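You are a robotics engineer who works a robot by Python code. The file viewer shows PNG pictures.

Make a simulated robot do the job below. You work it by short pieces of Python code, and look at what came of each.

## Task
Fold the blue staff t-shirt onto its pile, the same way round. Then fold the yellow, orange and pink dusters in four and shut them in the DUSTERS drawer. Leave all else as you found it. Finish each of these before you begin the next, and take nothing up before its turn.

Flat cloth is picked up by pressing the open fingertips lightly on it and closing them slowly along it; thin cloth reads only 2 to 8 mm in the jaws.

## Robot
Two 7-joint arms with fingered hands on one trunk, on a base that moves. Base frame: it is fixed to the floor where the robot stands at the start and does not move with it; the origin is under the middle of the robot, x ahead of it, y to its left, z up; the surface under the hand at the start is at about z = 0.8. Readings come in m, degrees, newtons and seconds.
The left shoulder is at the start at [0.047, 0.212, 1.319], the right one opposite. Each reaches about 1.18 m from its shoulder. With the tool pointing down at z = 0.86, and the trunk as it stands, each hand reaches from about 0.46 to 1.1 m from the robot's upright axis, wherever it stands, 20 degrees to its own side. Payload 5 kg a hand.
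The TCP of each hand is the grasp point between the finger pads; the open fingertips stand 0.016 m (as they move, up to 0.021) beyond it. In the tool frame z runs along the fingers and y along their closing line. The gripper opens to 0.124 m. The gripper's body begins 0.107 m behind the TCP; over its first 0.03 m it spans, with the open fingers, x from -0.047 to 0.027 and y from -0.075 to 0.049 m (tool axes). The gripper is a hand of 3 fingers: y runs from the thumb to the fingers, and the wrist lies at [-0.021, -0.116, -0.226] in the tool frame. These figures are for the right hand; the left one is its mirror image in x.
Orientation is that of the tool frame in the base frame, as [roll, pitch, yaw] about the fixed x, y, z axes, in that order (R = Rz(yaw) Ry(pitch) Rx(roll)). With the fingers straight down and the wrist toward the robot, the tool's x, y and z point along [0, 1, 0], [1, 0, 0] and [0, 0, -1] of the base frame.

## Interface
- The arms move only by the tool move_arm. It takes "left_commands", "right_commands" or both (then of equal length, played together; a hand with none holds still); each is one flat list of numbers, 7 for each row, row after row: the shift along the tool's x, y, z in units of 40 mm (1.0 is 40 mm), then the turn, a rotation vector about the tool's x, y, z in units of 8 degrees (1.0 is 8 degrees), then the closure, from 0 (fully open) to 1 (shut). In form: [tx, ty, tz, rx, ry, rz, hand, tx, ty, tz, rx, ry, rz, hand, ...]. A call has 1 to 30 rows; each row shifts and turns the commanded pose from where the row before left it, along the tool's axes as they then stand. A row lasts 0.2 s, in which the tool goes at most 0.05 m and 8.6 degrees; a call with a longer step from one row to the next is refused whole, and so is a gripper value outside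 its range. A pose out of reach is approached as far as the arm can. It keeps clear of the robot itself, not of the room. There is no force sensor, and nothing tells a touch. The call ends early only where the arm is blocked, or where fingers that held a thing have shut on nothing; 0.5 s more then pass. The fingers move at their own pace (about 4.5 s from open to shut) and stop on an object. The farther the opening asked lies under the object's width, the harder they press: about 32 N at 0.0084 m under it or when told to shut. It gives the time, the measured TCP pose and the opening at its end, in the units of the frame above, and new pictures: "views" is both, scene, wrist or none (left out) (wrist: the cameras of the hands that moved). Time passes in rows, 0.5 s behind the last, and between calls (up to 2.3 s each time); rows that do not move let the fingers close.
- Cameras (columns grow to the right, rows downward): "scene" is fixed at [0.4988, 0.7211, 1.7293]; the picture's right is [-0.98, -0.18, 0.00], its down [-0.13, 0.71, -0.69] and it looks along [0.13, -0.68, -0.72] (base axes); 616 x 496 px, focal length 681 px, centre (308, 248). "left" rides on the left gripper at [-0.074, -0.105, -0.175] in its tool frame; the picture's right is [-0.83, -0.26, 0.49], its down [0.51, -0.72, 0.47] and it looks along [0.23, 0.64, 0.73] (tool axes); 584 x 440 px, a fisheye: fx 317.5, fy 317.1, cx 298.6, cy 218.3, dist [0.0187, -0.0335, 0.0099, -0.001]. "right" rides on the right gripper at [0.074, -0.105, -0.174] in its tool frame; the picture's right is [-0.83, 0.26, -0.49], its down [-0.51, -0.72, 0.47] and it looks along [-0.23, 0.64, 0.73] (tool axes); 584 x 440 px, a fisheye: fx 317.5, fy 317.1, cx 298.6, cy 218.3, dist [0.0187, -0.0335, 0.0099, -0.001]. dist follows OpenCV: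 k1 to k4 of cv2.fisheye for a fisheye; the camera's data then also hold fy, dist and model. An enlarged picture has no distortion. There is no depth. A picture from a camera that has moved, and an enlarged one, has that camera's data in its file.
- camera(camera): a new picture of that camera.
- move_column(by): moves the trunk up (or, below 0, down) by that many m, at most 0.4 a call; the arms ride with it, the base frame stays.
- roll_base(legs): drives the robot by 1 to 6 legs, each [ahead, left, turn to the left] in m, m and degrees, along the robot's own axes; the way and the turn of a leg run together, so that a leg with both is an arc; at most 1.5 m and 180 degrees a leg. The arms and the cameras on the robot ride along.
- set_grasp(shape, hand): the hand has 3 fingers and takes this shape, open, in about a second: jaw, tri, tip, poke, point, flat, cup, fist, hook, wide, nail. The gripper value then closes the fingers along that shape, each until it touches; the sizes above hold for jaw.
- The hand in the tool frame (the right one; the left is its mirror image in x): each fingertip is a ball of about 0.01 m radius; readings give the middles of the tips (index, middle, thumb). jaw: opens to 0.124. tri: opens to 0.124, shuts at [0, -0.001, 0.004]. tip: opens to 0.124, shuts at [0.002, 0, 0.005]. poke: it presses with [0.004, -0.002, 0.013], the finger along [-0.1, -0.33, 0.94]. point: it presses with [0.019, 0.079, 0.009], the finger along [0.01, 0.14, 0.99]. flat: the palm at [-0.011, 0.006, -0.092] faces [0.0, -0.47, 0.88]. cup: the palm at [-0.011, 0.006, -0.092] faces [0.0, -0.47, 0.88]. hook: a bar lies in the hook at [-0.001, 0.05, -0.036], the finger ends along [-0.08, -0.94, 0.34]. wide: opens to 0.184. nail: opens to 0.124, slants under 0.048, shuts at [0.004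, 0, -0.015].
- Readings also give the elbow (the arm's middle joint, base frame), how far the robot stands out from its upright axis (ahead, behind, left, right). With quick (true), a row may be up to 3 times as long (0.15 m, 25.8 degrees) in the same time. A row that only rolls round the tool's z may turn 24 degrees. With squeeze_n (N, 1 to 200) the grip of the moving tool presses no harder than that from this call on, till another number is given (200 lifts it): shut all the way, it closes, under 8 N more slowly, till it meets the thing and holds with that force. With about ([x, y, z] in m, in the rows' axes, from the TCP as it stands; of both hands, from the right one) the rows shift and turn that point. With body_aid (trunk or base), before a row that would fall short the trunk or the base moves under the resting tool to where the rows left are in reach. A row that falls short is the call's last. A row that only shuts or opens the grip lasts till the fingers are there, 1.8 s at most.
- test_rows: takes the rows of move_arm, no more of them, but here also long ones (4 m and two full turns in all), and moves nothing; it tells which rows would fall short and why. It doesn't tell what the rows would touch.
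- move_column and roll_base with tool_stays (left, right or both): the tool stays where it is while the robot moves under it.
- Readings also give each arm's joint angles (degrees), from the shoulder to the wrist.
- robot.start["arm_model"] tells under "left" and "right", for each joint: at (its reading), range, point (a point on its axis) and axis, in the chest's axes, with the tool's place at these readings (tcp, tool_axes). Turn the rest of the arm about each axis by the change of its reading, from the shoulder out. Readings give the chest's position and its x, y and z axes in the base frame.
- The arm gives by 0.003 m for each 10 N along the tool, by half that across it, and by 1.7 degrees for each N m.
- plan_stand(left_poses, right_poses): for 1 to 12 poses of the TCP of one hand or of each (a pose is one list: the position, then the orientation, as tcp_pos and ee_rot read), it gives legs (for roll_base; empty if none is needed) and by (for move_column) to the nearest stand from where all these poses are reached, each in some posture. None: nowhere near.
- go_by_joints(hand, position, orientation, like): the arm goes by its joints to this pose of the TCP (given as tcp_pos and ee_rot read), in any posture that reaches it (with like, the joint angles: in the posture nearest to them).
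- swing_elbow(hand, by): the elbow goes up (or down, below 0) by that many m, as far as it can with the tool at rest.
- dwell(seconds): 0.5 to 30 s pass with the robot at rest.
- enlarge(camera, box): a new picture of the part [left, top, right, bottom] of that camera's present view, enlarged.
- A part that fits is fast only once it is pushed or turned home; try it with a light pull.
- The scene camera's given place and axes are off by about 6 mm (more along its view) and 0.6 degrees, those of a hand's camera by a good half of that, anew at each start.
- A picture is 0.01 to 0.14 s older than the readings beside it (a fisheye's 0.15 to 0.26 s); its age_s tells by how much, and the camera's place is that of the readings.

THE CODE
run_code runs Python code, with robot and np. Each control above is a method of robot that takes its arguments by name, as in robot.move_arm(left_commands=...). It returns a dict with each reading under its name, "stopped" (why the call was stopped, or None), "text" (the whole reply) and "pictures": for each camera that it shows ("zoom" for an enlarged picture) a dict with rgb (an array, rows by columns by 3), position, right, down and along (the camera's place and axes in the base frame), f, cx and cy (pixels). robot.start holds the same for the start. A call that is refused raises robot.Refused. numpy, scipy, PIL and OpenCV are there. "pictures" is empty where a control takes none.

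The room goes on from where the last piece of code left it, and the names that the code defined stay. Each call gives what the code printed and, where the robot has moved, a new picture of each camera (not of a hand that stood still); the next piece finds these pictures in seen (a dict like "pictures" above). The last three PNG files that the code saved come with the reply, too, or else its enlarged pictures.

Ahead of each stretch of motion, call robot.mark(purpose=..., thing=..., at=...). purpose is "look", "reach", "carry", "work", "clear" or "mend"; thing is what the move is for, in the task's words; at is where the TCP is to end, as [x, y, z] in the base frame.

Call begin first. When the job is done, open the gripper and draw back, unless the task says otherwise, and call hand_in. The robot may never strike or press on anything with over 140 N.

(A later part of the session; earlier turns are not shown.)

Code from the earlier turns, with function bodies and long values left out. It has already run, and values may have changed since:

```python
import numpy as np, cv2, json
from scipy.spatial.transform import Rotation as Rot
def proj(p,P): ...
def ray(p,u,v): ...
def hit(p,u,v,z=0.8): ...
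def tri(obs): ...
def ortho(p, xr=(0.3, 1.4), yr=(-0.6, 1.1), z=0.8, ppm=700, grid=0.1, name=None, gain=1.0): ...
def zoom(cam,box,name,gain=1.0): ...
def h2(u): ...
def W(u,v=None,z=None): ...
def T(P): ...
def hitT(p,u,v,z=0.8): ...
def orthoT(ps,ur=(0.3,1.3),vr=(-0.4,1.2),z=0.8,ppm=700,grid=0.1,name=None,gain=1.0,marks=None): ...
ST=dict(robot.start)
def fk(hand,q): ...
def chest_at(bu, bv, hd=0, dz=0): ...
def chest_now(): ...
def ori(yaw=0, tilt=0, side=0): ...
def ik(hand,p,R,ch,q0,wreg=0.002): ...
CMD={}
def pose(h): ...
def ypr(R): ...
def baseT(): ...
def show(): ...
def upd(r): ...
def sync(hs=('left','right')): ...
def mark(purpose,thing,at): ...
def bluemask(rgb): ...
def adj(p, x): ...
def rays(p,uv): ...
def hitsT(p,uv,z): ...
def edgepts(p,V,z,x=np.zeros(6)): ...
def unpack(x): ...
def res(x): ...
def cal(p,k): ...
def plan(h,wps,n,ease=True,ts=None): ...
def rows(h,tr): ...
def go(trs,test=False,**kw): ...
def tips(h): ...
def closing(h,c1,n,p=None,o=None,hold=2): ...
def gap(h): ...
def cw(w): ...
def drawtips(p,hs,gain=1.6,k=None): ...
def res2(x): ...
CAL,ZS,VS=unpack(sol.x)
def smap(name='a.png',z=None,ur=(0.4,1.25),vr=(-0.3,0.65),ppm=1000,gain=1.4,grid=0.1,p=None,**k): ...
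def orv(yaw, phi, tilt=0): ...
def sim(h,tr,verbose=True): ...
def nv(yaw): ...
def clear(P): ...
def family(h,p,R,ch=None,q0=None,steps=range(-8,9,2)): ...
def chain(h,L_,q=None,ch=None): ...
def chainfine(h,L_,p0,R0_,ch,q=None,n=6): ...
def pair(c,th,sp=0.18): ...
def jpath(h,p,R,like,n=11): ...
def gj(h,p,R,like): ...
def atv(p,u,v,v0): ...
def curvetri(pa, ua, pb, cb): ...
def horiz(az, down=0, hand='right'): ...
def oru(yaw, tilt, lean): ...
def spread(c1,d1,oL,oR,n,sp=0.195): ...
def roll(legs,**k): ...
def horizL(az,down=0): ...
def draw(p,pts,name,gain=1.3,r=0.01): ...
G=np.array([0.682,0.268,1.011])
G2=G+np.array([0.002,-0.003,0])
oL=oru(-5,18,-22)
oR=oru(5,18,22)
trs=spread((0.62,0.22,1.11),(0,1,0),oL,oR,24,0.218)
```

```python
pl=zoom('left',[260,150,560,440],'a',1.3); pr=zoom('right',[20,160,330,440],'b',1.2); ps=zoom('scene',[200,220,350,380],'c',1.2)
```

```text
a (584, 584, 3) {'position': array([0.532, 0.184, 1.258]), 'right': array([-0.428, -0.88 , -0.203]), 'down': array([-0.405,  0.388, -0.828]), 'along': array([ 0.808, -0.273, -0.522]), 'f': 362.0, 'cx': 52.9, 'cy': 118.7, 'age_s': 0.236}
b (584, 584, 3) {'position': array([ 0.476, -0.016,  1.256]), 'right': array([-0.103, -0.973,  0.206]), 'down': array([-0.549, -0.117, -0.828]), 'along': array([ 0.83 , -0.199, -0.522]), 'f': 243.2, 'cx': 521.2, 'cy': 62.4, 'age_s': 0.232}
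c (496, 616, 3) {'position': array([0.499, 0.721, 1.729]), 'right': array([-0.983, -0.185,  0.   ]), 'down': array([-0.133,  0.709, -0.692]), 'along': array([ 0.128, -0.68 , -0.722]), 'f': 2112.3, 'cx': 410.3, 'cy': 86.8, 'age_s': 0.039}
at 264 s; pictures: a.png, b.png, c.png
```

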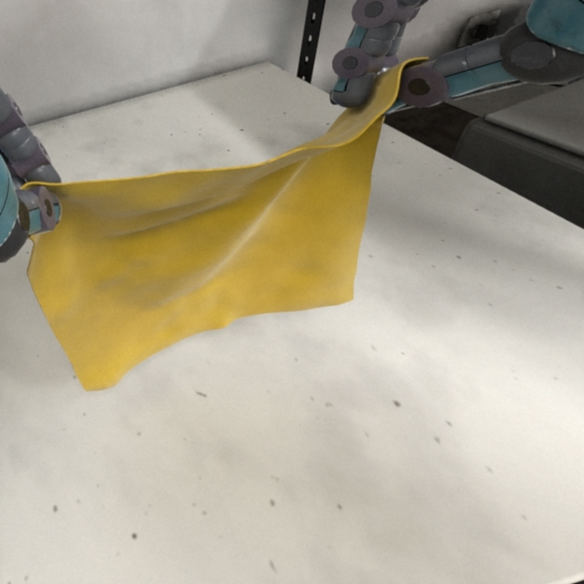

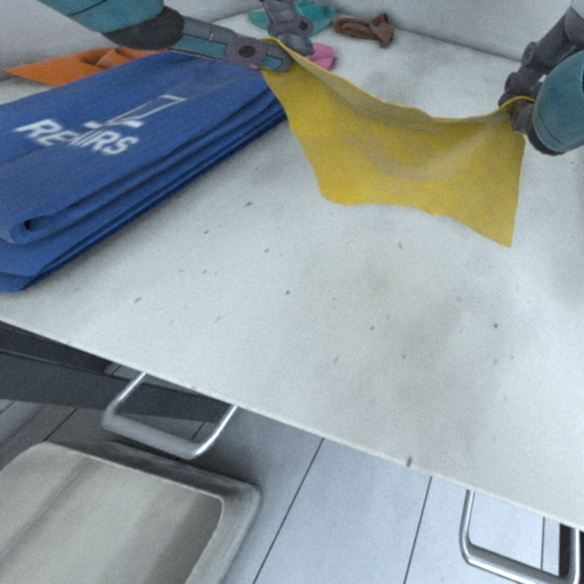

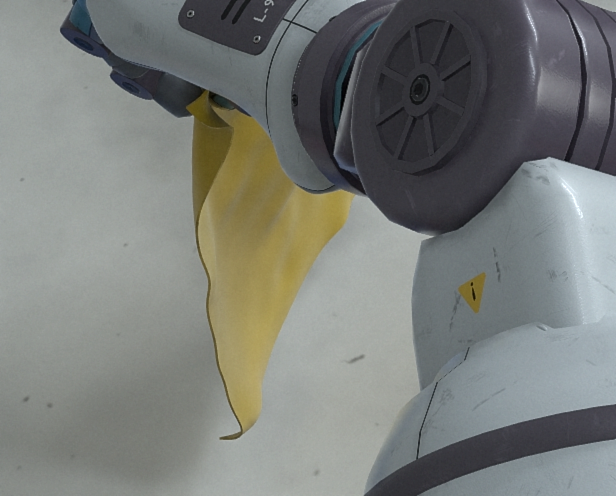

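```python
L=cal(pl,'left'); R_=cal(pr,'right'); S=cal(ps,'scene')
X,e=tri([(L,353,300),(R_,511,247)]); print('C',T(X),np.round(e,4))
X,e=tri([(L,88,390),(R_,323,196),(S,221,438)]); print('D',T(X),np.round(e,4))
top=[(275,42),(305,60),(340,78),(380,100),(420,112),(450,119),(490,113),(510,100),(530,98)]
P=[]
for uv in [(60,185),(120,179),(180,171),(240,165),(280,155),(320,146),(355,135),(385,105),(400,68)]:
    x,e=curvetri(L,uv,R_,top); P.append(x); print('top',uv,x,e)
P=np.array(P); print('len',np.linalg.norm(np.diff(P,axis=0),axis=1).sum())
low=[(323,196),(345,206),(380,204),(410,207),(435,215),(470,226),(511,247)]
for uv in [(115,385),(150,355),(190,335),(225,326),(260,314),(310,308)]:
    print('low',uv,curvetri(L,uv,R_,low))
```

```text
C [0.619 0.073 0.875] [0.003 0.003]
D [0.618 0.345 0.865] [0.004 0.003 0.002]
top (60, 185) [ 2.902  0.283 -0.913] 0.0006
top (120, 179) [0.594 0.288 1.134] 0.0001
top (180, 171) [0.584 0.261 1.138] 0.0
top (240, 165) [0.579 0.234 1.136] 0.0
top (280, 155) [0.57  0.222 1.145] 0.0
top (320, 146) [0.563 0.211 1.151] 0.0
top (355, 135) [0.601 0.149 1.111] 0.0
top (385, 105) [0.54  0.215 1.184] 0.0
top (400, 68) [0.621 0.105 1.131] 0.0015
len 3.519912234656366
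low (115, 385) (array([0.634, 0.315, 0.822]), np.float64(0.0))
low (150, 355) (array([0.678, 0.262, 0.758]), np.float64(0.0))
low (190, 335) (array([0.637, 0.229, 0.861]), np.float64(0.0027))
low (225, 326) (array([0.611, 0.211, 0.921]), np.float64(0.0016))
low (260, 314) (array([0.591, 0.198, 0.967]), np.float64(0.0017))
low (310, 308) (array([0.614, 0.129, 0.904]), np.float64(0.0))
at 264 s; pictures: none, as the robot has not moved
```

```python
def both(wps,n,**k):
    # wps: (u,vc,z,sp,tilt,lean,closure)
    out={}
    for h,s in(('left',1),('right',-1)):
        out[h]=plan(h,[((u,vc+s*sp/2,z),oru(-5*s,tl,-ln*s),c) for u,vc,z,sp,tl,ln,c in wps],n,**k)
    return out
trs=both([(0.675,0.215,1.05,0.224,15,20,None),(0.745,0.21,0.995,0.224,12,18,None),(0.835,0.21,0.925,0.224,15,18,None)],20)
r=go(trs,test=True)
if 'short' not in r['text']:
    mark('work','yellow duster',(0.835,0.32,0.925))
    go(trs); show(); print(gap('left'),gap('right'))
    pl=zoom('left',[240,150,584,440],'a',1.2); pr=zoom('right',[0,160,340,440],'b',1.1)
```

```text
left ik worst 0.0002 end q [ 75.  36. -62.  78.  41. -38.  48.] elbow [0.283 0.634 1.104] wrist [0.667 0.414 1.093] clear: table 0.293 side table 0.301 rack 0.719 max v 0.762
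right ik worst 0.0002 end q [ 59.  20. -32.  81.  25. -52.  36.] elbow [ 0.282 -0.188  0.991] wrist [0.667 0.006 1.093] clear: table 0.225 side table 0.645 rack 0.194 max v 0.009
left max step 0.018 0.8
right max step 0.018 0.8
every row is in reach
left fingertips at the last pose, as now bent (base frame): [[0.901, 0.071, 0.926], [0.904, 0.09, 0.921], [0.888, 0.082, 0.923]]
right fingertips at the last pose, as now bent (base frame): [[0.84, -0.126, 0.927], [0.837, -0.152, 0.919], [0.829, -0.139, 0.924]]
t 268.9 stopped None base [-0.097  0.159  1.6  ] chest z 1.3245
left: T[0.8352, 0.3213, 0.9253] ori[ -0.2  15.9 -18.6] w=0.0032 elbow[0.283 0.635 1.105] q=[74.9, 35.6, -61.9, 78.3, 40.8, -37.8, 48.1] dev(mm)[ 0.2 -0.7  0.3] [ 0.  -0.1 -0.2]
right: T[0.8365, 0.0971, 0.9252] ori[ 0.2 15.8 18.5] w=0.0 elbow[ 0.282 -0.185  0.991] q=[59.4, 19.7, -32.0, 80.6, 24.6, -52.4, 34.9] dev(mm)[ 1.5 -0.9  0.2] [-0.1  0.   0.2]
[0.017 0.017] [0.016 0.018]
a (584, 584, 3) {'position': array([0.74 , 0.107, 1.079]), 'right': array([-0.451, -0.853, -0.264]), 'down': array([-0.415,  0.463, -0.783]), 'along': array([ 0.79 , -0.243, -0.562]), 'f': 237.9, 'cx': 73.7, 'cy': 73.7, 'age_s': 0.225}
b (584, 584, 3) {'position': array([ 0.688, -0.082,  1.077]), 'right': array([-0.067, -0.961,  0.267]), 'down': array([-0.599, -0.176, -0.782]), 'along': array([ 0.798, -0.212, -0.564]), 'f': 241.3, 'cx': 517.4, 'cy': 66.2, 'age_s': 0.221}
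at 269 s; pictures: scene, right, left, a.png, b.png
```

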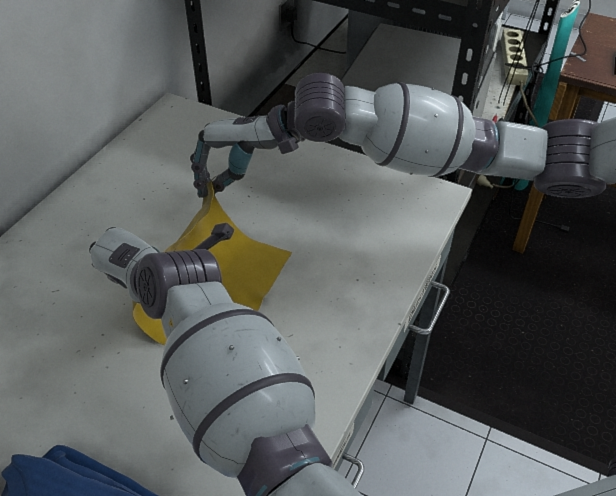

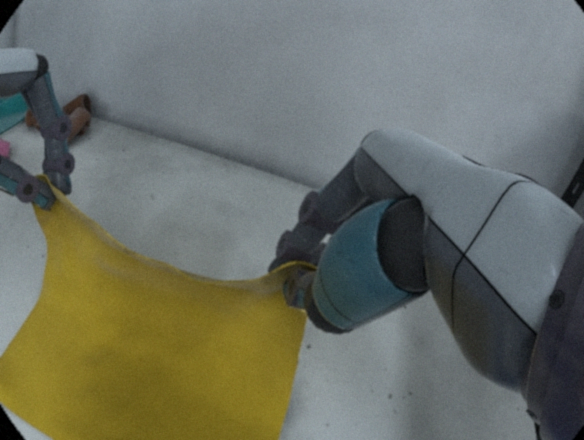

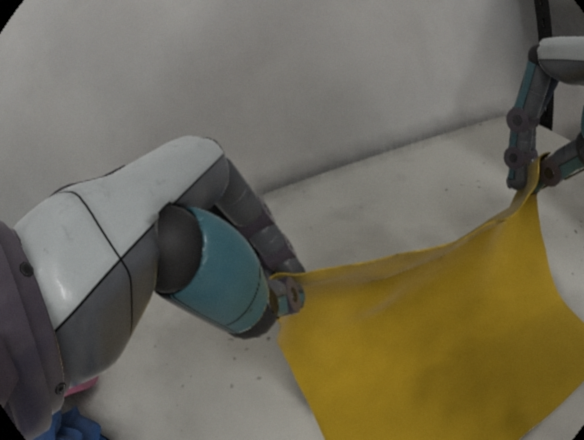

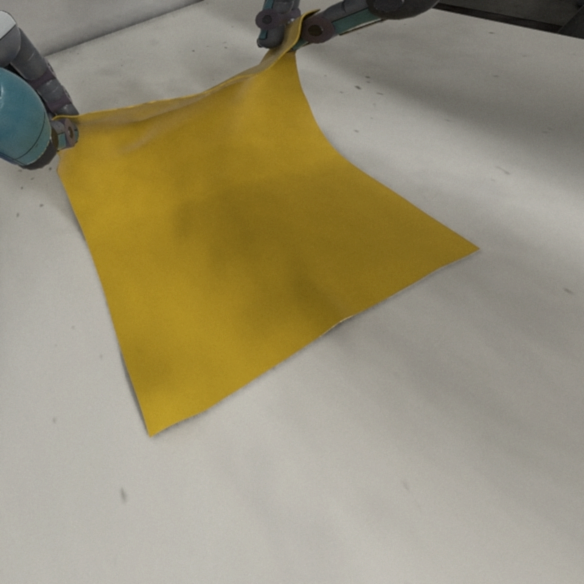

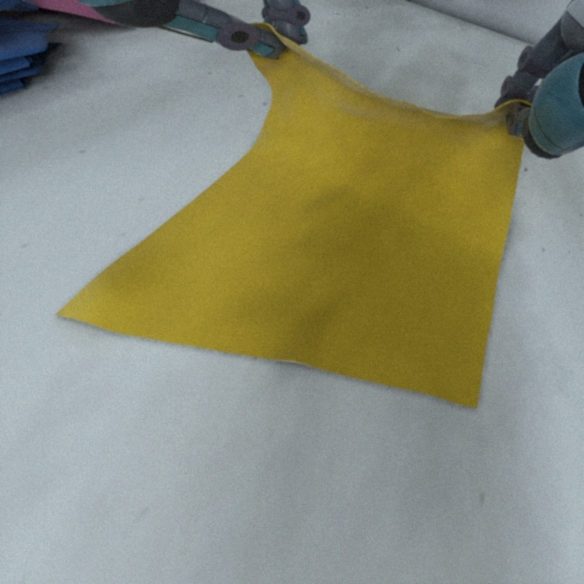

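```python
L=cal(pl,'left'); R_=cal(pr,'right')
for n,a,b in (('C',(480,249),(478,408)),('D',(151,436),(57,316)),('Btip',(319,11),None),('Atip',None,(243,42))):
    if a and b:
        X,e=tri([(L,*a),(R_,*b)]); print(n,T(X),np.round(e,4),hitT(L,*a,0.803),hitT(R_,*b,0.803))
orthoT([L],ur=(0.6,0.95),vr=(0,0.45),z=0.803,ppm=1500,grid=0.05,name='a.png',gain=1.2)
zoom('left',[480,130,584,240],'b',1.3); zoom('right',[0,150,110,260],'c',1.3)
```

```text
C [0.695 0.06  0.801] [0.004 0.004] [0.699 0.062 0.803] [0.692 0.06  0.803]
D [0.673 0.332 0.796] [0.003 0.003] [0.676 0.331 0.803] [0.671 0.326 0.803]
b (584, 584, 3) {'position': array([0.74 , 0.107, 1.079]), 'right': array([-0.451, -0.853, -0.264]), 'down': array([-0.415,  0.463, -0.783]), 'along': array([ 0.79 , -0.243, -0.562]), 'f': 861.1, 'cx': -552.6, 'cy': 426.2, 'age_s': 0.225}
c (584, 584, 3) {'position': array([ 0.688, -0.082,  1.077]), 'right': array([-0.067, -0.961,  0.267]), 'down': array([-0.599, -0.176, -0.782]), 'along': array([ 0.798, -0.212, -0.564]), 'f': 782.3, 'cx': 1110.5, 'cy': 342.8, 'age_s': 0.221}
at 269 s; pictures: a.png, b.png, c.png
```

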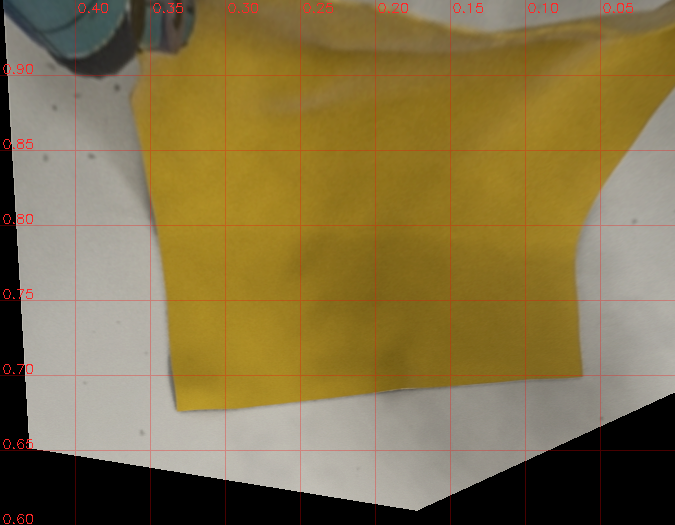

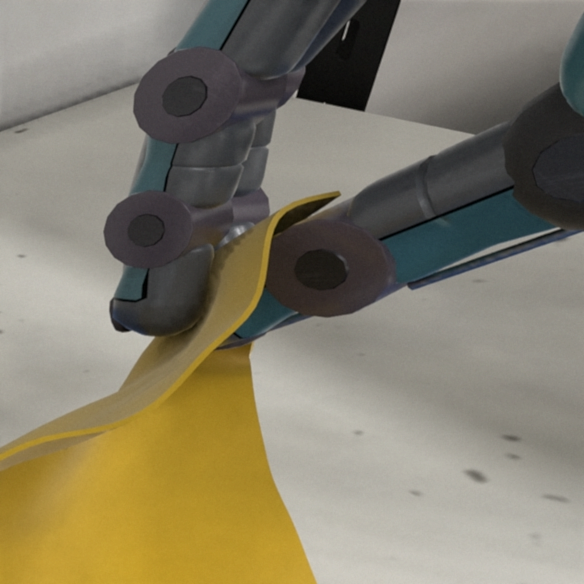

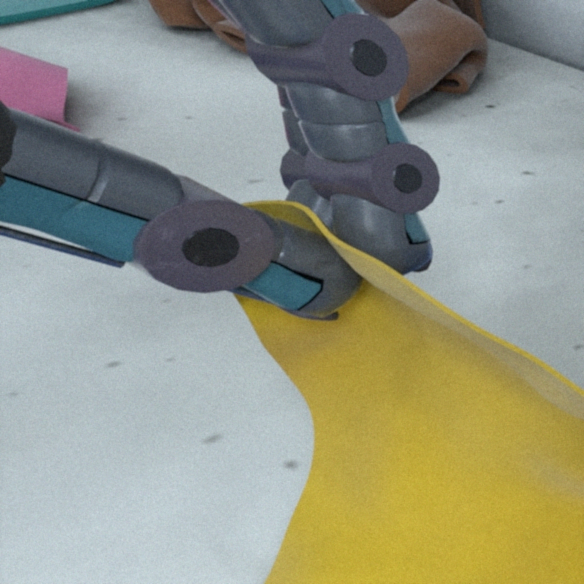

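```python
def both2(wps,n,**k):
    # wps: (u,v,z,yaw,sp,tilt,lean,closure) centre of the pair
    out={}
    for h,s in(('left',1),('right',-1)):
        l=[]
        for u,v,z,yw,sp,tl,ln,c in wps:
            Rz=Rot.from_euler('z',yw,degrees=True).as_matrix()
            l.append((np.array([u,v,z])+Rz@np.array([0,s*sp/2,0]),Rz@oru(-5*s,tl,-ln*s),c))
        out[h]=plan(h,l,n,**k)
    return out
trs=both2([(0.79,0.205,0.906,2,0.224,20,18,None),(0.742,0.20,0.868,4,0.224,26,16,None),(0.709,0.197,0.834,5,0.224,30,14,None)],16)
r=go(trs,test=True)
if 'short' not in r['text']:
    mark('work','yellow duster',trs['left'][-1][0])
    go(trs); show(); print(gap('left'),gap('right'))
    pl=zoom('left',[240,150,584,440],'a',1.2); pr=zoom('right',[0,160,340,440],'b',1.1)
```

```text
left ik worst 0.0002 end q [ 46.  37. -49. 100. -12. -42.  77.] elbow [0.14  0.641 0.973] wrist [0.483 0.362 0.958] clear: table 0.158 side table 0.169 rack 0.667 max v 0.654
right ik worst 0.0002 end q [ 37.  23. -28.  97.   4. -36.  41.] elbow [ 0.13  -0.215  0.901] wrist [ 0.515 -0.005  0.958] clear: table 0.145 side table 0.605 rack 0.2 max v 0.005
left max step 0.013 1.4
right max step 0.012 1.2
every row is in reach
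left fingertips at the last pose, as now bent (base frame): [[0.768, 0.097, 0.838], [0.769, 0.116, 0.833], [0.755, 0.105, 0.831]]
right fingertips at the last pose, as now bent (base frame): [[0.724, -0.106, 0.836], [0.723, -0.133, 0.831], [0.715, -0.119, 0.833]]
t 272.8 stopped None base [-0.097  0.159  1.6  ] chest z 1.3241
left: T[0.7002, 0.3085, 0.8349] ori[  7.9  30.2 -16.1] w=0.0033 elbow[0.141 0.642 0.974] q=[46.3, 36.7, -48.8, 99.7, -11.5, -42.2, 77.1] dev(mm)[ 1.  -0.1  0.9] [ 0.   0.  -0.3]
right: T[0.7204, 0.0845, 0.8348] ori[ 1.9 30.5 16.1] w=0.0 elbow[ 0.13  -0.215  0.901] q=[36.8, 22.6, -28.0, 96.5, 3.6, -35.5, 41.0] dev(mm)[ 1.6 -0.9  0.8] [-0.1 -0.3 -0. ]
[0.018 0.017] [0.016 0.018]
a (584, 584, 3) {'position': array([0.572, 0.107, 0.945]), 'right': array([-0.234, -0.91 , -0.341]), 'down': array([-0.274,  0.398, -0.875]), 'along': array([ 0.933, -0.112, -0.343]), 'f': 237.9, 'cx': 73.7, 'cy': 73.7, 'age_s': 0.243}
b (584, 584, 3) {'position': array([ 0.541, -0.051,  0.942]), 'right': array([-0.127, -0.931,  0.343]), 'down': array([-0.399, -0.269, -0.877]), 'along': array([ 0.908, -0.248, -0.337]), 'f': 241.3, 'cx': 517.4, 'cy': 66.2, 'age_s': 0.239}
at 273 s; pictures: scene, right, left, a.png, b.png
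```

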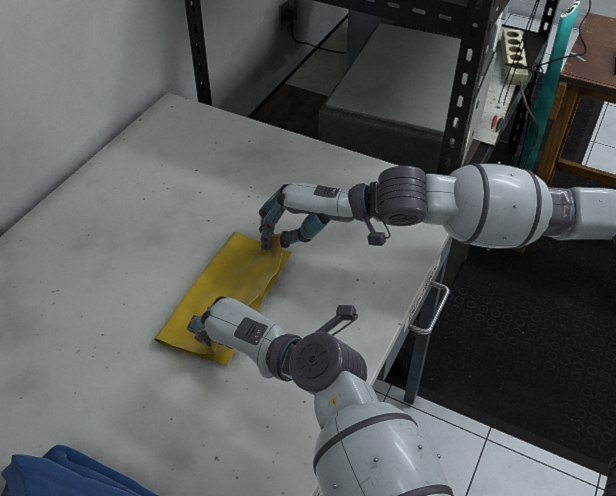

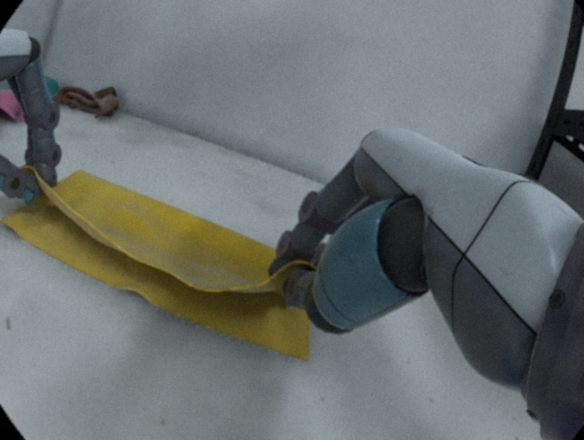

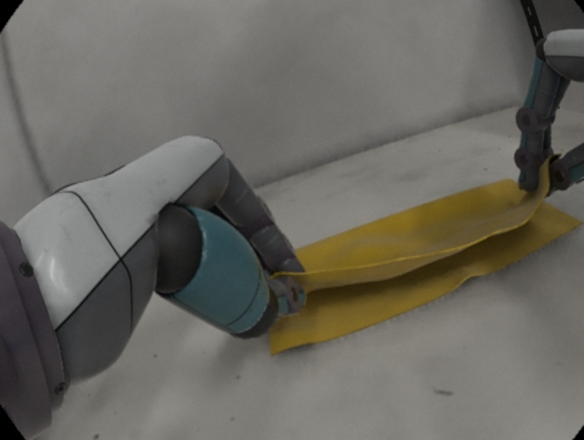

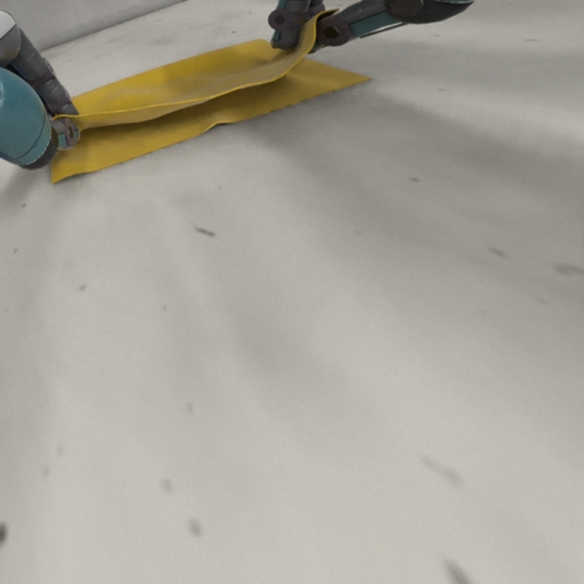

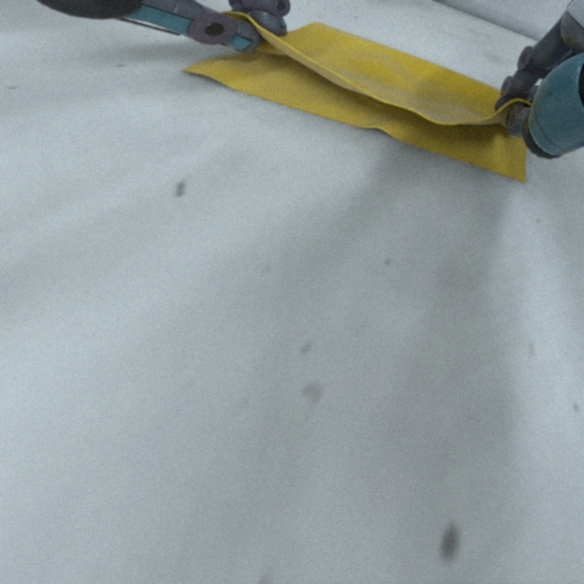

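```python
L=cal(pl,'left'); R_=cal(pr,'right')
for n,a,b in (('C',(372,78),(526,181)),('D',(53,182),(183,70))):
    X,e=tri([(L,*a),(R_,*b)]); print(n,T(X),np.round(e,4),hitT(L,*a,0.803),hitT(R_,*b,0.803))
ps=zoom('scene',[140,200,340,380],'b',1.3)
orthoT([cal(ps,'scene')],ur=(0.6,0.9),vr=(0,0.4),z=0.807,ppm=1600,grid=0.05,name='a.png',gain=1.3)
```

```text
C [0.701 0.058 0.792] [0.003 0.003] [0.693 0.069 0.803] [0.686 0.061 0.803]
D [0.673 0.332 0.798] [0.003 0.003] [0.673 0.331 0.803] [0.665 0.321 0.803]
b (496, 616, 3) {'position': array([0.499, 0.721, 1.729]), 'right': array([-0.983, -0.185,  0.   ]), 'down': array([-0.133,  0.709, -0.692]), 'along': array([ 0.128, -0.68 , -0.722]), 'f': 1877.6, 'cx': 495.4, 'cy': 132.3, 'age_s': 0.046}
at 273 s; pictures: b.png, a.png
```

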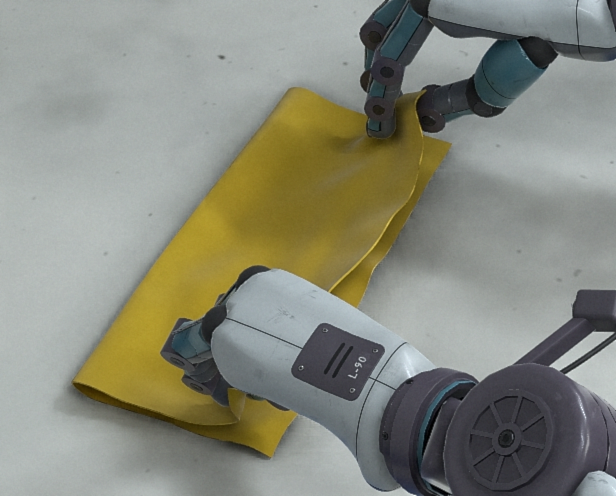

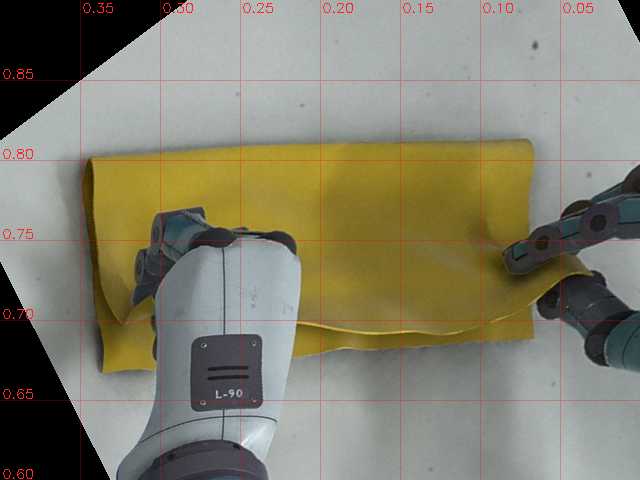

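```python
def release(h,dirv,n1=7,w=0.03,back=0.012):
    p,R,c=CMD[h]; tr=plan(h,[(p+np.array(dirv)*back,None,None)],n1,ease=False)
    return [(a,b,cw(w)) for a,b,_ in tr]
def chainp(h,first,wps,n,**k):
    sv=CMD[h]; CMD[h]=list(first[-1]); t=plan(h,wps,n,**k); CMD[h]=sv; return list(first)+t
dv=-nv(5) if abs(nv(5)[0])>0.5 else None; print(nv(5))
dv=np.array([-np.cos(np.radians(5)),-np.sin(np.radians(5)),0])
trs={}
for h in('left','right'):
    a=release(h,dv,7,0.03,0.008); p=a[-1][0]
    if h=='left': w=[(p+dv*0.045+[0,0,0.012],None,None),((0.60,0.37,0.90),None,None),((0.56,0.48,0.96),oru(-12,22,-12),None)]
    else: w=[(p+dv*0.045+[0,0,0.012],None,None),((0.645,0.10,0.90),ori(20,20),cw(0.05)),((0.67,0.17,0.94),ori(50,5),cw(0.055))]
    trs[h]=chainp(h,a,w,17,ts=[0.3,0.62,1])
r=go(trs,test=True)
if 'short' not in r['text']:
    mark('clear','yellow duster',trs['right'][-1][0])
    go(trs); show()
    ps=zoom('scene',[130,200,330,380],'b',1.3)
    orthoT([cal(ps,'scene')],ur=(0.6,0.9),vr=(0,0.4),z=0.807,ppm=1600,grid=0.05,name='a.png',gain=1.3)
```

```text
[0.996 0.087 0.   ]
left ik worst 0.0001 end q [ 48.  75. -50. 120.  23. -27.  66.] elbow [0.025 0.828 1.197] wrist [0.377 0.574 1.109] clear: table 0.158 side table 0.167 rack 0.664 max v 0.828
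right ik worst 0.0002 end q [ 66.  29. -48.  96.  54. -66.  -1.] elbow [ 0.296 -0.249  1.04 ] wrist [0.6   0.053 1.155] clear: table 0.145 side table 0.606 rack 0.174 max v 0.053
left max step 0.028 2.8
right max step 0.017 6.1
every row is in reach
left fingertips at the last pose, as now bent (base frame): [[0.68, 0.298, 0.962], [0.685, 0.316, 0.959], [0.668, 0.31, 0.957]]
right fingertips at the last pose, as now bent (base frame): [[0.691, -0.009, 0.936], [0.707, -0.03, 0.936], [0.692, -0.024, 0.94]]
t 278.4 stopped None base [-0.097  0.159  1.6  ] chest z 1.3235
left: T[0.5607, 0.4794, 0.9606] ori[ -6.9  23.9 -12.9] w=0.0302 elbow[0.025 0.828 1.195] q=[48.1, 74.7, -49.5, 120.4, 23.5, -27.6, 65.4] dev(mm)[ 0.7 -0.6  0.6] [-0.1  0.   0.1]
right: T[0.6707, 0.1688, 0.9396] ori[49.9  5.1 -0. ] w=0.0546 elbow[ 0.295 -0.248  1.038] q=[65.6, 28.6, -47.3, 95.8, 54.0, -66.0, -1.6] dev(mm)[ 0.7 -1.2 -0.4] [ 0.1 -0.1 -0.1]
b (496, 616, 3) {'position': array([0.499, 0.721, 1.729]), 'right': array([-0.983, -0.185,  0.   ]), 'down': array([-0.133,  0.709, -0.692]), 'along': array([ 0.128, -0.68 , -0.722]), 'f': 1877.6, 'cx': 522.9, 'cy': 132.3, 'age_s': 0.016}
at 278 s; pictures: scene, right, left, b.png, a.png
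```

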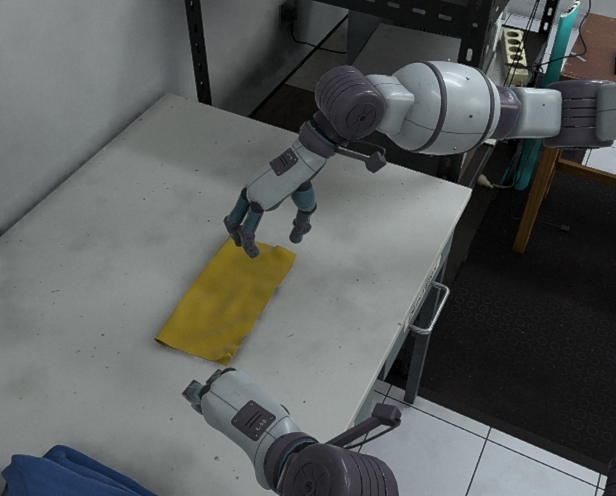

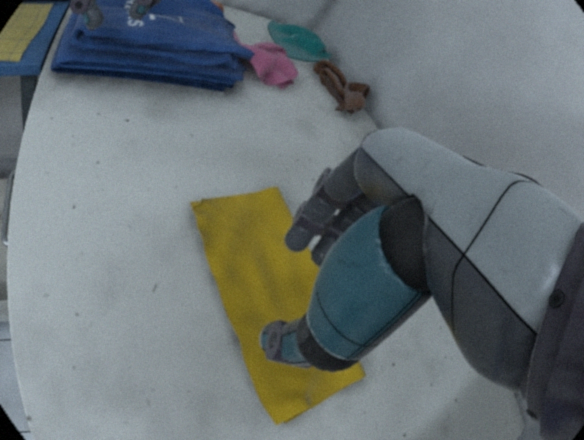

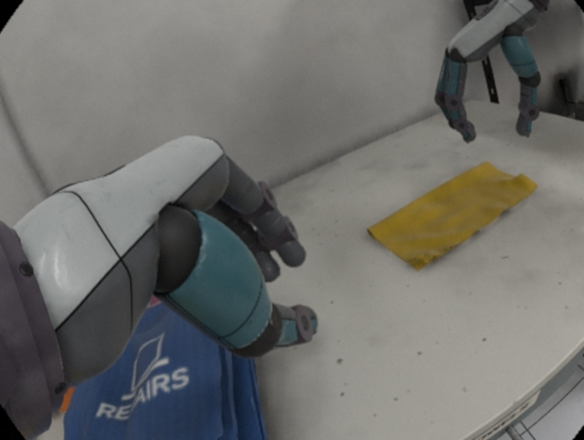

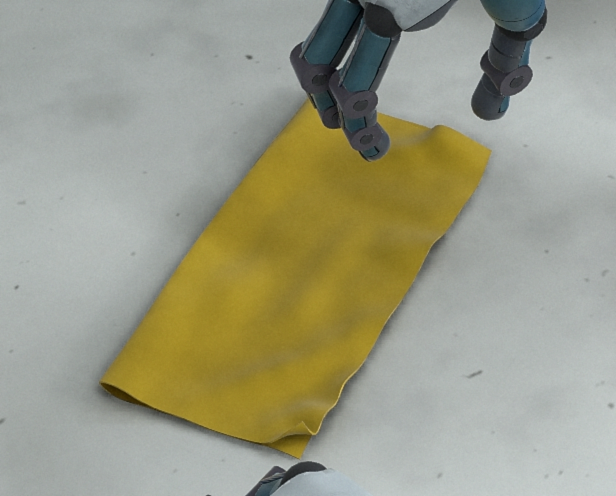

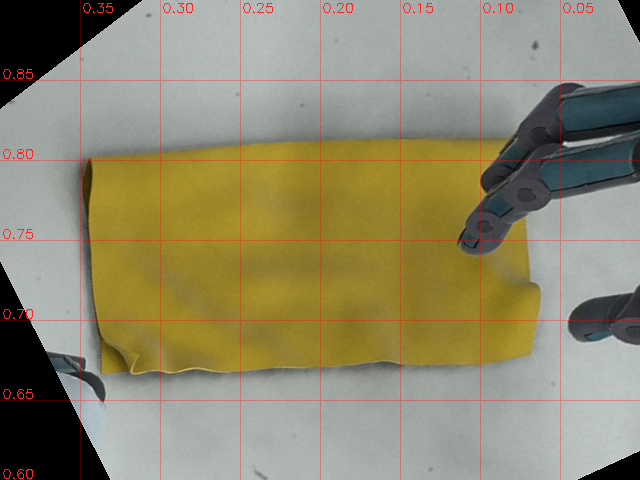

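```python
print(ST['right_fingertips'],ST['left_fingertips'],ZS)
o=ori(92,0)
E=np.array([0.736,0.342,0]); m=np.array([np.sin(np.radians(2)),-np.cos(np.radians(2)),0])   # fold direction
w0=0.055
P0=E-m*0.010+m*(w0/2+0.01); P0[2]=0.8175
tr=plan('right',[((0.72,0.28,0.89),ori(82,0),None),(P0+[0,0,0.03],o,None),(P0,o,None)],16)
r=go({'right':tr},test=True); print(P0)
```

```text
[[0.0082, 0.0364, 0.0052], [-0.0159, 0.0371, 0.0049], [0.0002, -0.0374, 0.0035]] [[-0.0081, 0.0249, 0.005], [0.0163, 0.0248, 0.0045], [0.0004, -0.026, 0.0039]] 0.8014983843839016
right ik worst 0.0002 end q [ 79.   1. -54.  41.  78. -69. -66.] elbow [ 0.38  -0.02   1.092] wrist [0.762 0.2   1.043] clear: table 0.243 side table 0.451 rack 0.175 max v 0.2
right max step 0.02 3.9
every row is in reach
right fingertips at the last pose, as now bent (base frame): [[0.797, 0.136, 0.812], [0.821, 0.13, 0.812], [0.787, 0.061, 0.814]]
[0.737 0.315 0.818]
at 278 s; pictures: scene
```

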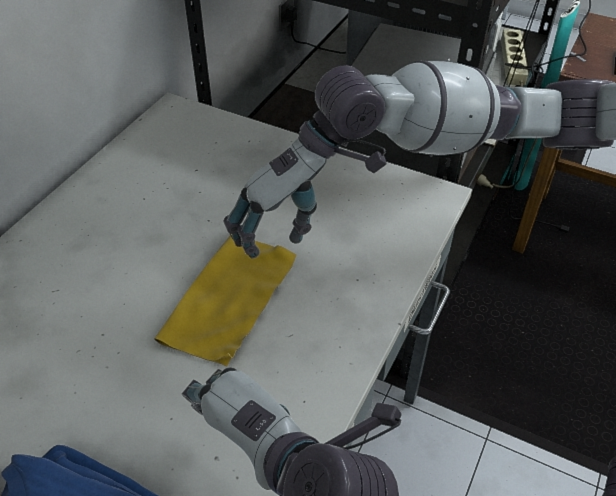

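```python
for tl in (0,15,25):
    full=chainp('right',tr,[(P0+m*0.03+[0,0,0.05],None,None),(P0+m*0.11+[0,0,0.10],ori(92,tl*0.5),None),(P0+m*0.22+[0,0,0.02],ori(92,tl),None),(P0+m*0.28+[0,0,0.03],ori(92,tl),None)],14)
    o_=sim('right',full); print(tl,[np.round(clear(P)[0],2) for P in o_[::2]],o_[-1,3])
r=robot.test_rows(right_commands=rows('right',full)); print(r['text'])
```

```text
right ik worst 0.0002 end q [ 75.  24. -48.  55.  86. -80. -74.] elbow [ 0.348 -0.21   1.087] wrist [ 0.772 -0.08   1.073] clear: table 0.243 side table 0.451 rack 0.131 max v 0.2
0 [np.float64(0.17), np.float64(0.18), np.float64(0.18), np.float64(0.19), np.float64(0.22), np.float64(0.25), np.float64(0.29), np.float64(0.3), np.float64(0.29), np.float64(0.27), np.float64(0.23), np.float64(0.2), np.float64(0.18), np.float64(0.16), np.float64(0.14)] [ 0.348 -0.21   1.087]
right ik worst 0.0002 end q [ 72.  23. -40.  49.  96. -81. -84.] elbow [ 0.338 -0.207  1.068] wrist [ 0.774 -0.135  1.036] clear: table 0.225 side table 0.451 rack 0.122 max v 0.2
15 [np.float64(0.17), np.float64(0.18), np.float64(0.18), np.float64(0.19), np.float64(0.22), np.float64(0.25), np.float64(0.29), np.float64(0.3), np.float64(0.29), np.float64(0.27), np.float64(0.22), np.float64(0.19), np.float64(0.18), np.float64(0.15), np.float64(0.13)] [ 0.338 -0.207  1.068]
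right ik worst 0.0002 end q [ 71.  22. -35.  43. 102. -84. -91.] elbow [ 0.337 -0.197  1.061] wrist [ 0.775 -0.165  1.003] clear: table 0.193 side table 0.451 rack 0.12 max v 0.2
25 [np.float64(0.17), np.float64(0.18), np.float64(0.18), np.float64(0.19), np.float64(0.22), np.float64(0.25), np.float64(0.29), np.float64(0.3), np.float64(0.29), np.float64(0.27), np.float64(0.22), np.float64(0.19), np.float64(0.17), np.float64(0.15), np.float64(0.13)] [ 0.337 -0.197  1.061]
every row is in reach
right fingertips at the last pose, as now bent (base frame): [[0.729, -0.137, 0.859], [0.753, -0.143, 0.859], [0.72, -0.206, 0.829]]
at 278 s; pictures: scene
```

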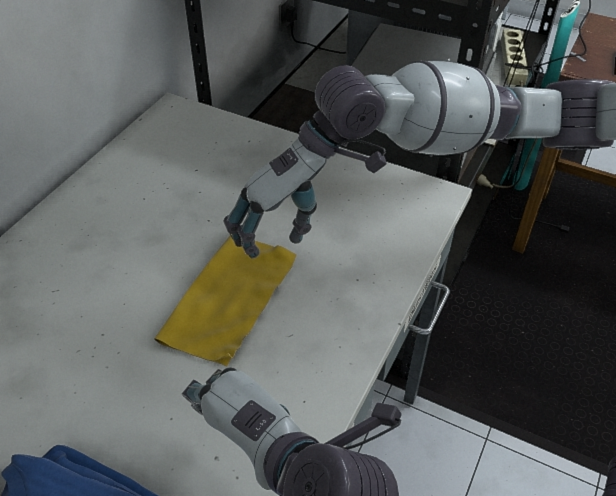

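```python
P0[2]=0.8150
tr=plan('right',[((0.72,0.28,0.89),ori(82,0),None),(P0+[0,0,0.03],ori(92,-1),None),(P0,ori(92,-1),None)],15)
mark('reach','yellow duster',P0)
go({'right':tr}); show(); print(np.round(tips('right'),4))
pl=zoom('left',[340,150,520,290],'a',1.3); ps=zoom('scene',[130,240,290,380],'b',1.3)
```

```text
t 281.8 stopped None base [-0.097  0.159  1.6  ] chest z 1.3247
left: T[0.5609, 0.4798, 0.9607] ori[ -6.8  23.9 -12.9] w=0.0302 elbow[0.025 0.828 1.196] q=[48.0, 74.6, -49.5, 120.2, 23.4, -27.6, 65.4] dev(mm)[ 0.9 -0.2  0.7] [-0.1  0.   0.2]
right: T[0.7376, 0.3141, 0.8149] ori[91.9 -1.  -0. ] w=0.0546 elbow[ 0.38  -0.014  1.094] q=[78.4, 0.4, -53.6, 40.2, 76.8, -69.6, -66.1] dev(mm)[ 0.6 -0.4 -0.1] [ 0.   0.  -0.1]
[[0.728 0.35  0.809]
 [0.752 0.352 0.809]
 [0.739 0.277 0.812]]
a (584, 584, 3) {'position': array([0.5  , 0.343, 1.089]), 'right': array([-0.466, -0.801, -0.375]), 'down': array([-0.244,  0.524, -0.816]), 'along': array([ 0.85 , -0.289, -0.44 ]), 'f': 807.4, 'cx': -105.9, 'cy': 286.2, 'age_s': 0.222}
b (496, 616, 3) {'position': array([0.499, 0.721, 1.729]), 'right': array([-0.983, -0.185,  0.   ]), 'down': array([-0.133,  0.709, -0.692]), 'along': array([ 0.128, -0.68 , -0.722]), 'f': 2414.0, 'cx': 655.2, 'cy': 28.3, 'age_s': 0.025}
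at 282 s; pictures: scene, right, a.png, b.png
```

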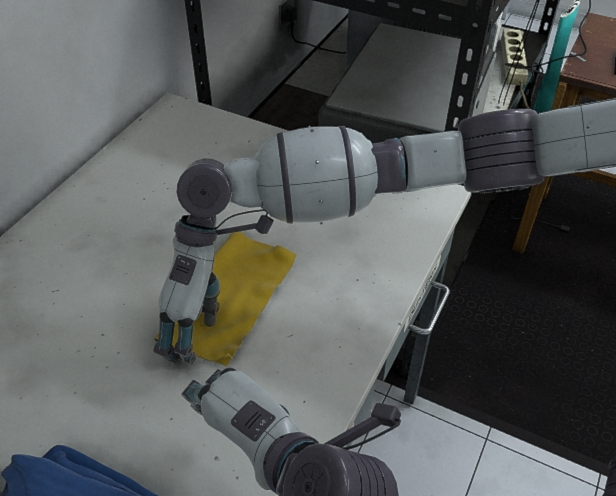

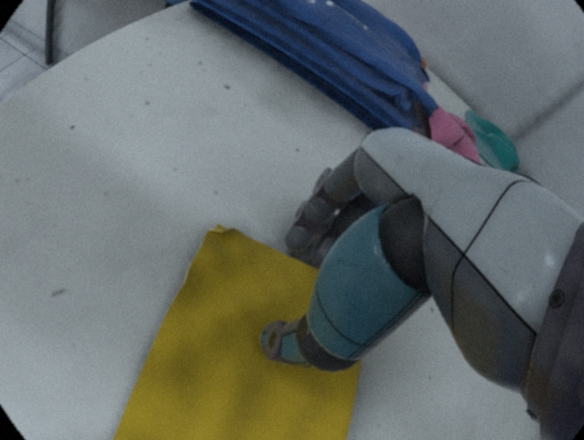

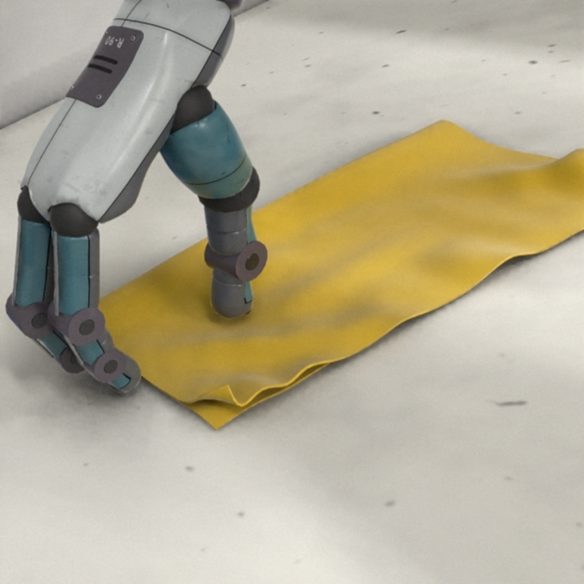

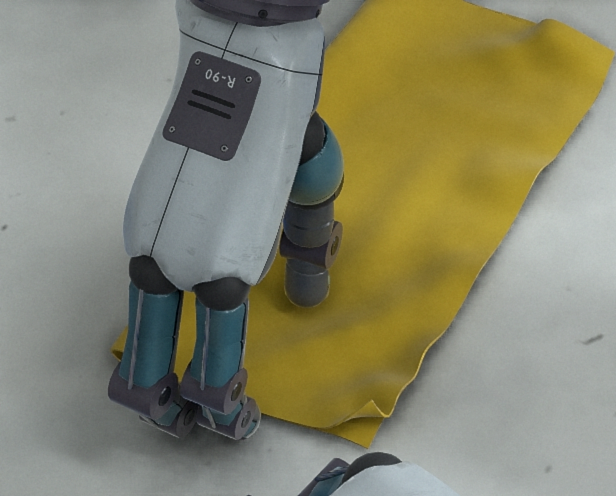

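```python
pl=zoom('left',[355,205,435,275],'a',1.3); pr=zoom('right',[240,210,360,380],'b',1.4)
L=cal(pl,'left'); draw(L,[(t,(0,255,0)) for t in tips('right')],'c.png')
```

```text
a (584, 584, 3) {'position': array([0.5  , 0.343, 1.089]), 'right': array([-0.466, -0.801, -0.375]), 'down': array([-0.244,  0.524, -0.816]), 'along': array([ 0.85 , -0.289, -0.44 ]), 'f': 2068.3, 'cx': -371.6, 'cy': 138.9, 'age_s': 0.222}
b (584, 584, 3) {'position': array([0.7  , 0.016, 0.99 ]), 'right': array([0.872, 0.062, 0.486]), 'down': array([ 0.315, -0.831, -0.458]), 'along': array([ 0.376,  0.552, -0.744]), 'f': 987.3, 'cx': 286.8, 'cy': 25.8, 'age_s': 0.218}
at 282 s; pictures: a.png, b.png, c.png
```

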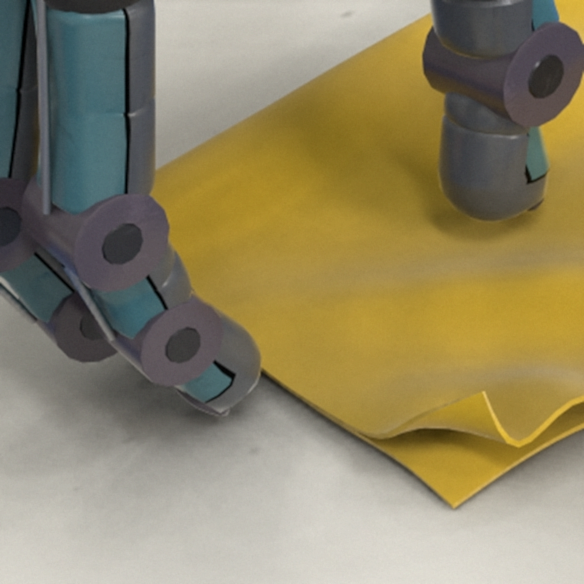

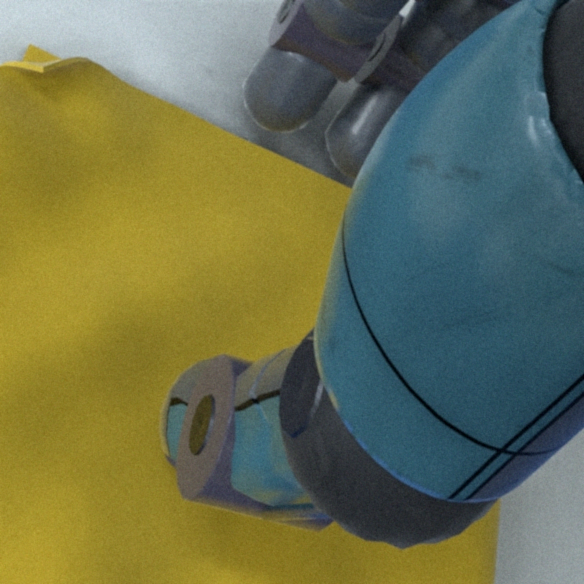

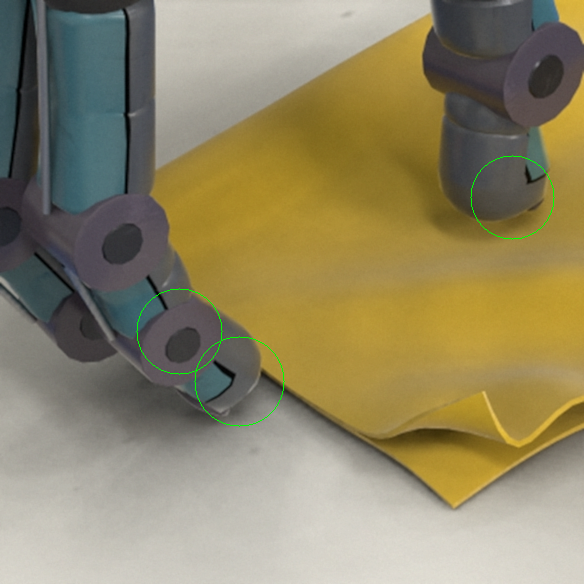

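```python
def settle_down(h,step=0.002,maxn=4,thr=0.0007):
    b=(pose(h)[0]-CMD[h][0])[2]
    for i in range(maxn):
        go({h:plan(h,[(CMD[h][0]-[0,0,step],None,None)],1)})
        dz=(pose(h)[0]-CMD[h][0])[2]-b; print('cmd z',CMD[h][0][2].round(4),'dev',round(dz*1000,2),np.round(ST[h+'_fingertips'],4)[:,2])
        if dz>thr: return True
    return False
ok=settle_down('right',0.0035,1)
pl=zoom('left',[355,205,435,275],'a',1.3)
```

```text
cmd z 0.8115 dev 1.3 [0.005 0.005 0.004]
a (584, 584, 3) {'position': array([0.5  , 0.343, 1.089]), 'right': array([-0.466, -0.801, -0.375]), 'down': array([-0.244,  0.524, -0.816]), 'along': array([ 0.85 , -0.289, -0.44 ]), 'f': 2068.3, 'cx': -371.6, 'cy': 138.9, 'age_s': 0.237}
at 282 s; pictures: scene, a.png
```

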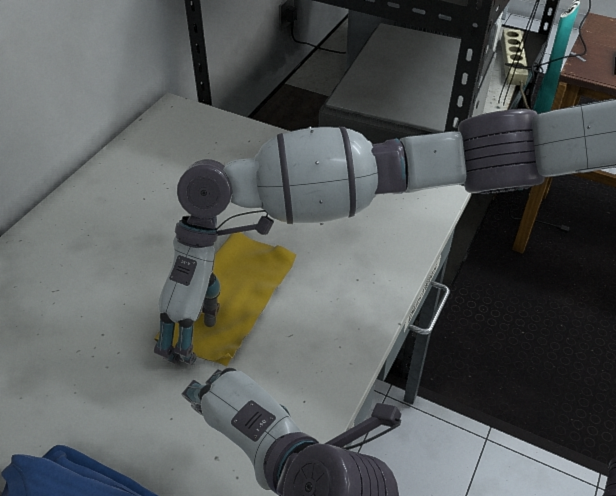

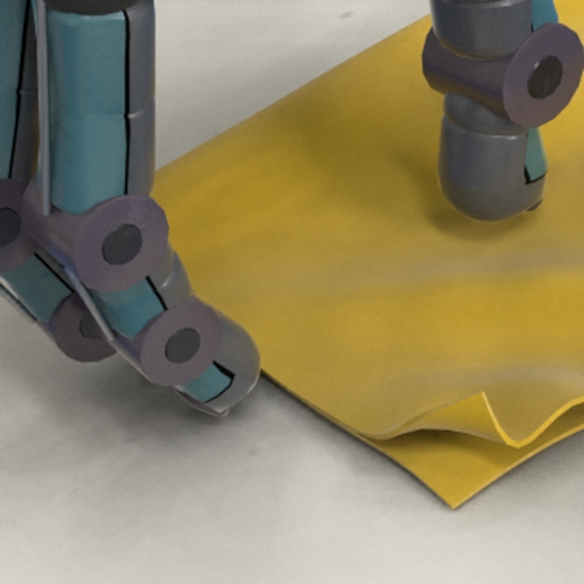

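```python
P1=CMD['right'][0]+m*0.020+[0,0,0.0005]
mark('reach','yellow duster',P1)
go({'right':closing('right',1.0,14,p=P1,hold=3)}); show(); print(gap('right'))
pl=zoom('left',[350,185,460,285],'a',1.3); pr=zoom('right',[180,190,380,390],'b',1.4)
```

```text
t 286.0 stopped None base [-0.097  0.159  1.6  ] chest z 1.3247
left: T[0.5603, 0.4798, 0.9605] ori[ -6.8  23.9 -12.9] w=0.0302 elbow[0.025 0.828 1.196] q=[48.0, 74.6, -49.5, 120.2, 23.4, -27.5, 65.4] dev(mm)[ 0.3 -0.2  0.5] [-0.1  0.   0.2]
right: T[0.7383, 0.295, 0.8142] ori[91.9 -1.  -0.1] w=0.0047 elbow[ 0.378 -0.029  1.089] q=[77.7, 2.3, -53.0, 42.1, 76.8, -70.3, -66.3] dev(mm)[0.6 0.5 2.2] [ 0.  -0.1 -0.1]
[0.017 0.02 ]
a (584, 584, 3) {'position': array([0.5  , 0.343, 1.089]), 'right': array([-0.466, -0.801, -0.375]), 'down': array([-0.244,  0.524, -0.816]), 'along': array([ 0.85 , -0.289, -0.44 ]), 'f': 1455.6, 'cx': -238.2, 'cy': 205.7, 'age_s': 0.245}
b (584, 584, 3) {'position': array([ 0.695, -0.002,  0.99 ]), 'right': array([0.871, 0.061, 0.488]), 'down': array([ 0.316, -0.831, -0.458]), 'along': array([ 0.378,  0.553, -0.743]), 'f': 801.9, 'cx': 350.2, 'cy': 75.4, 'age_s': 0.241}
at 286 s; pictures: scene, right, a.png, b.png
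```

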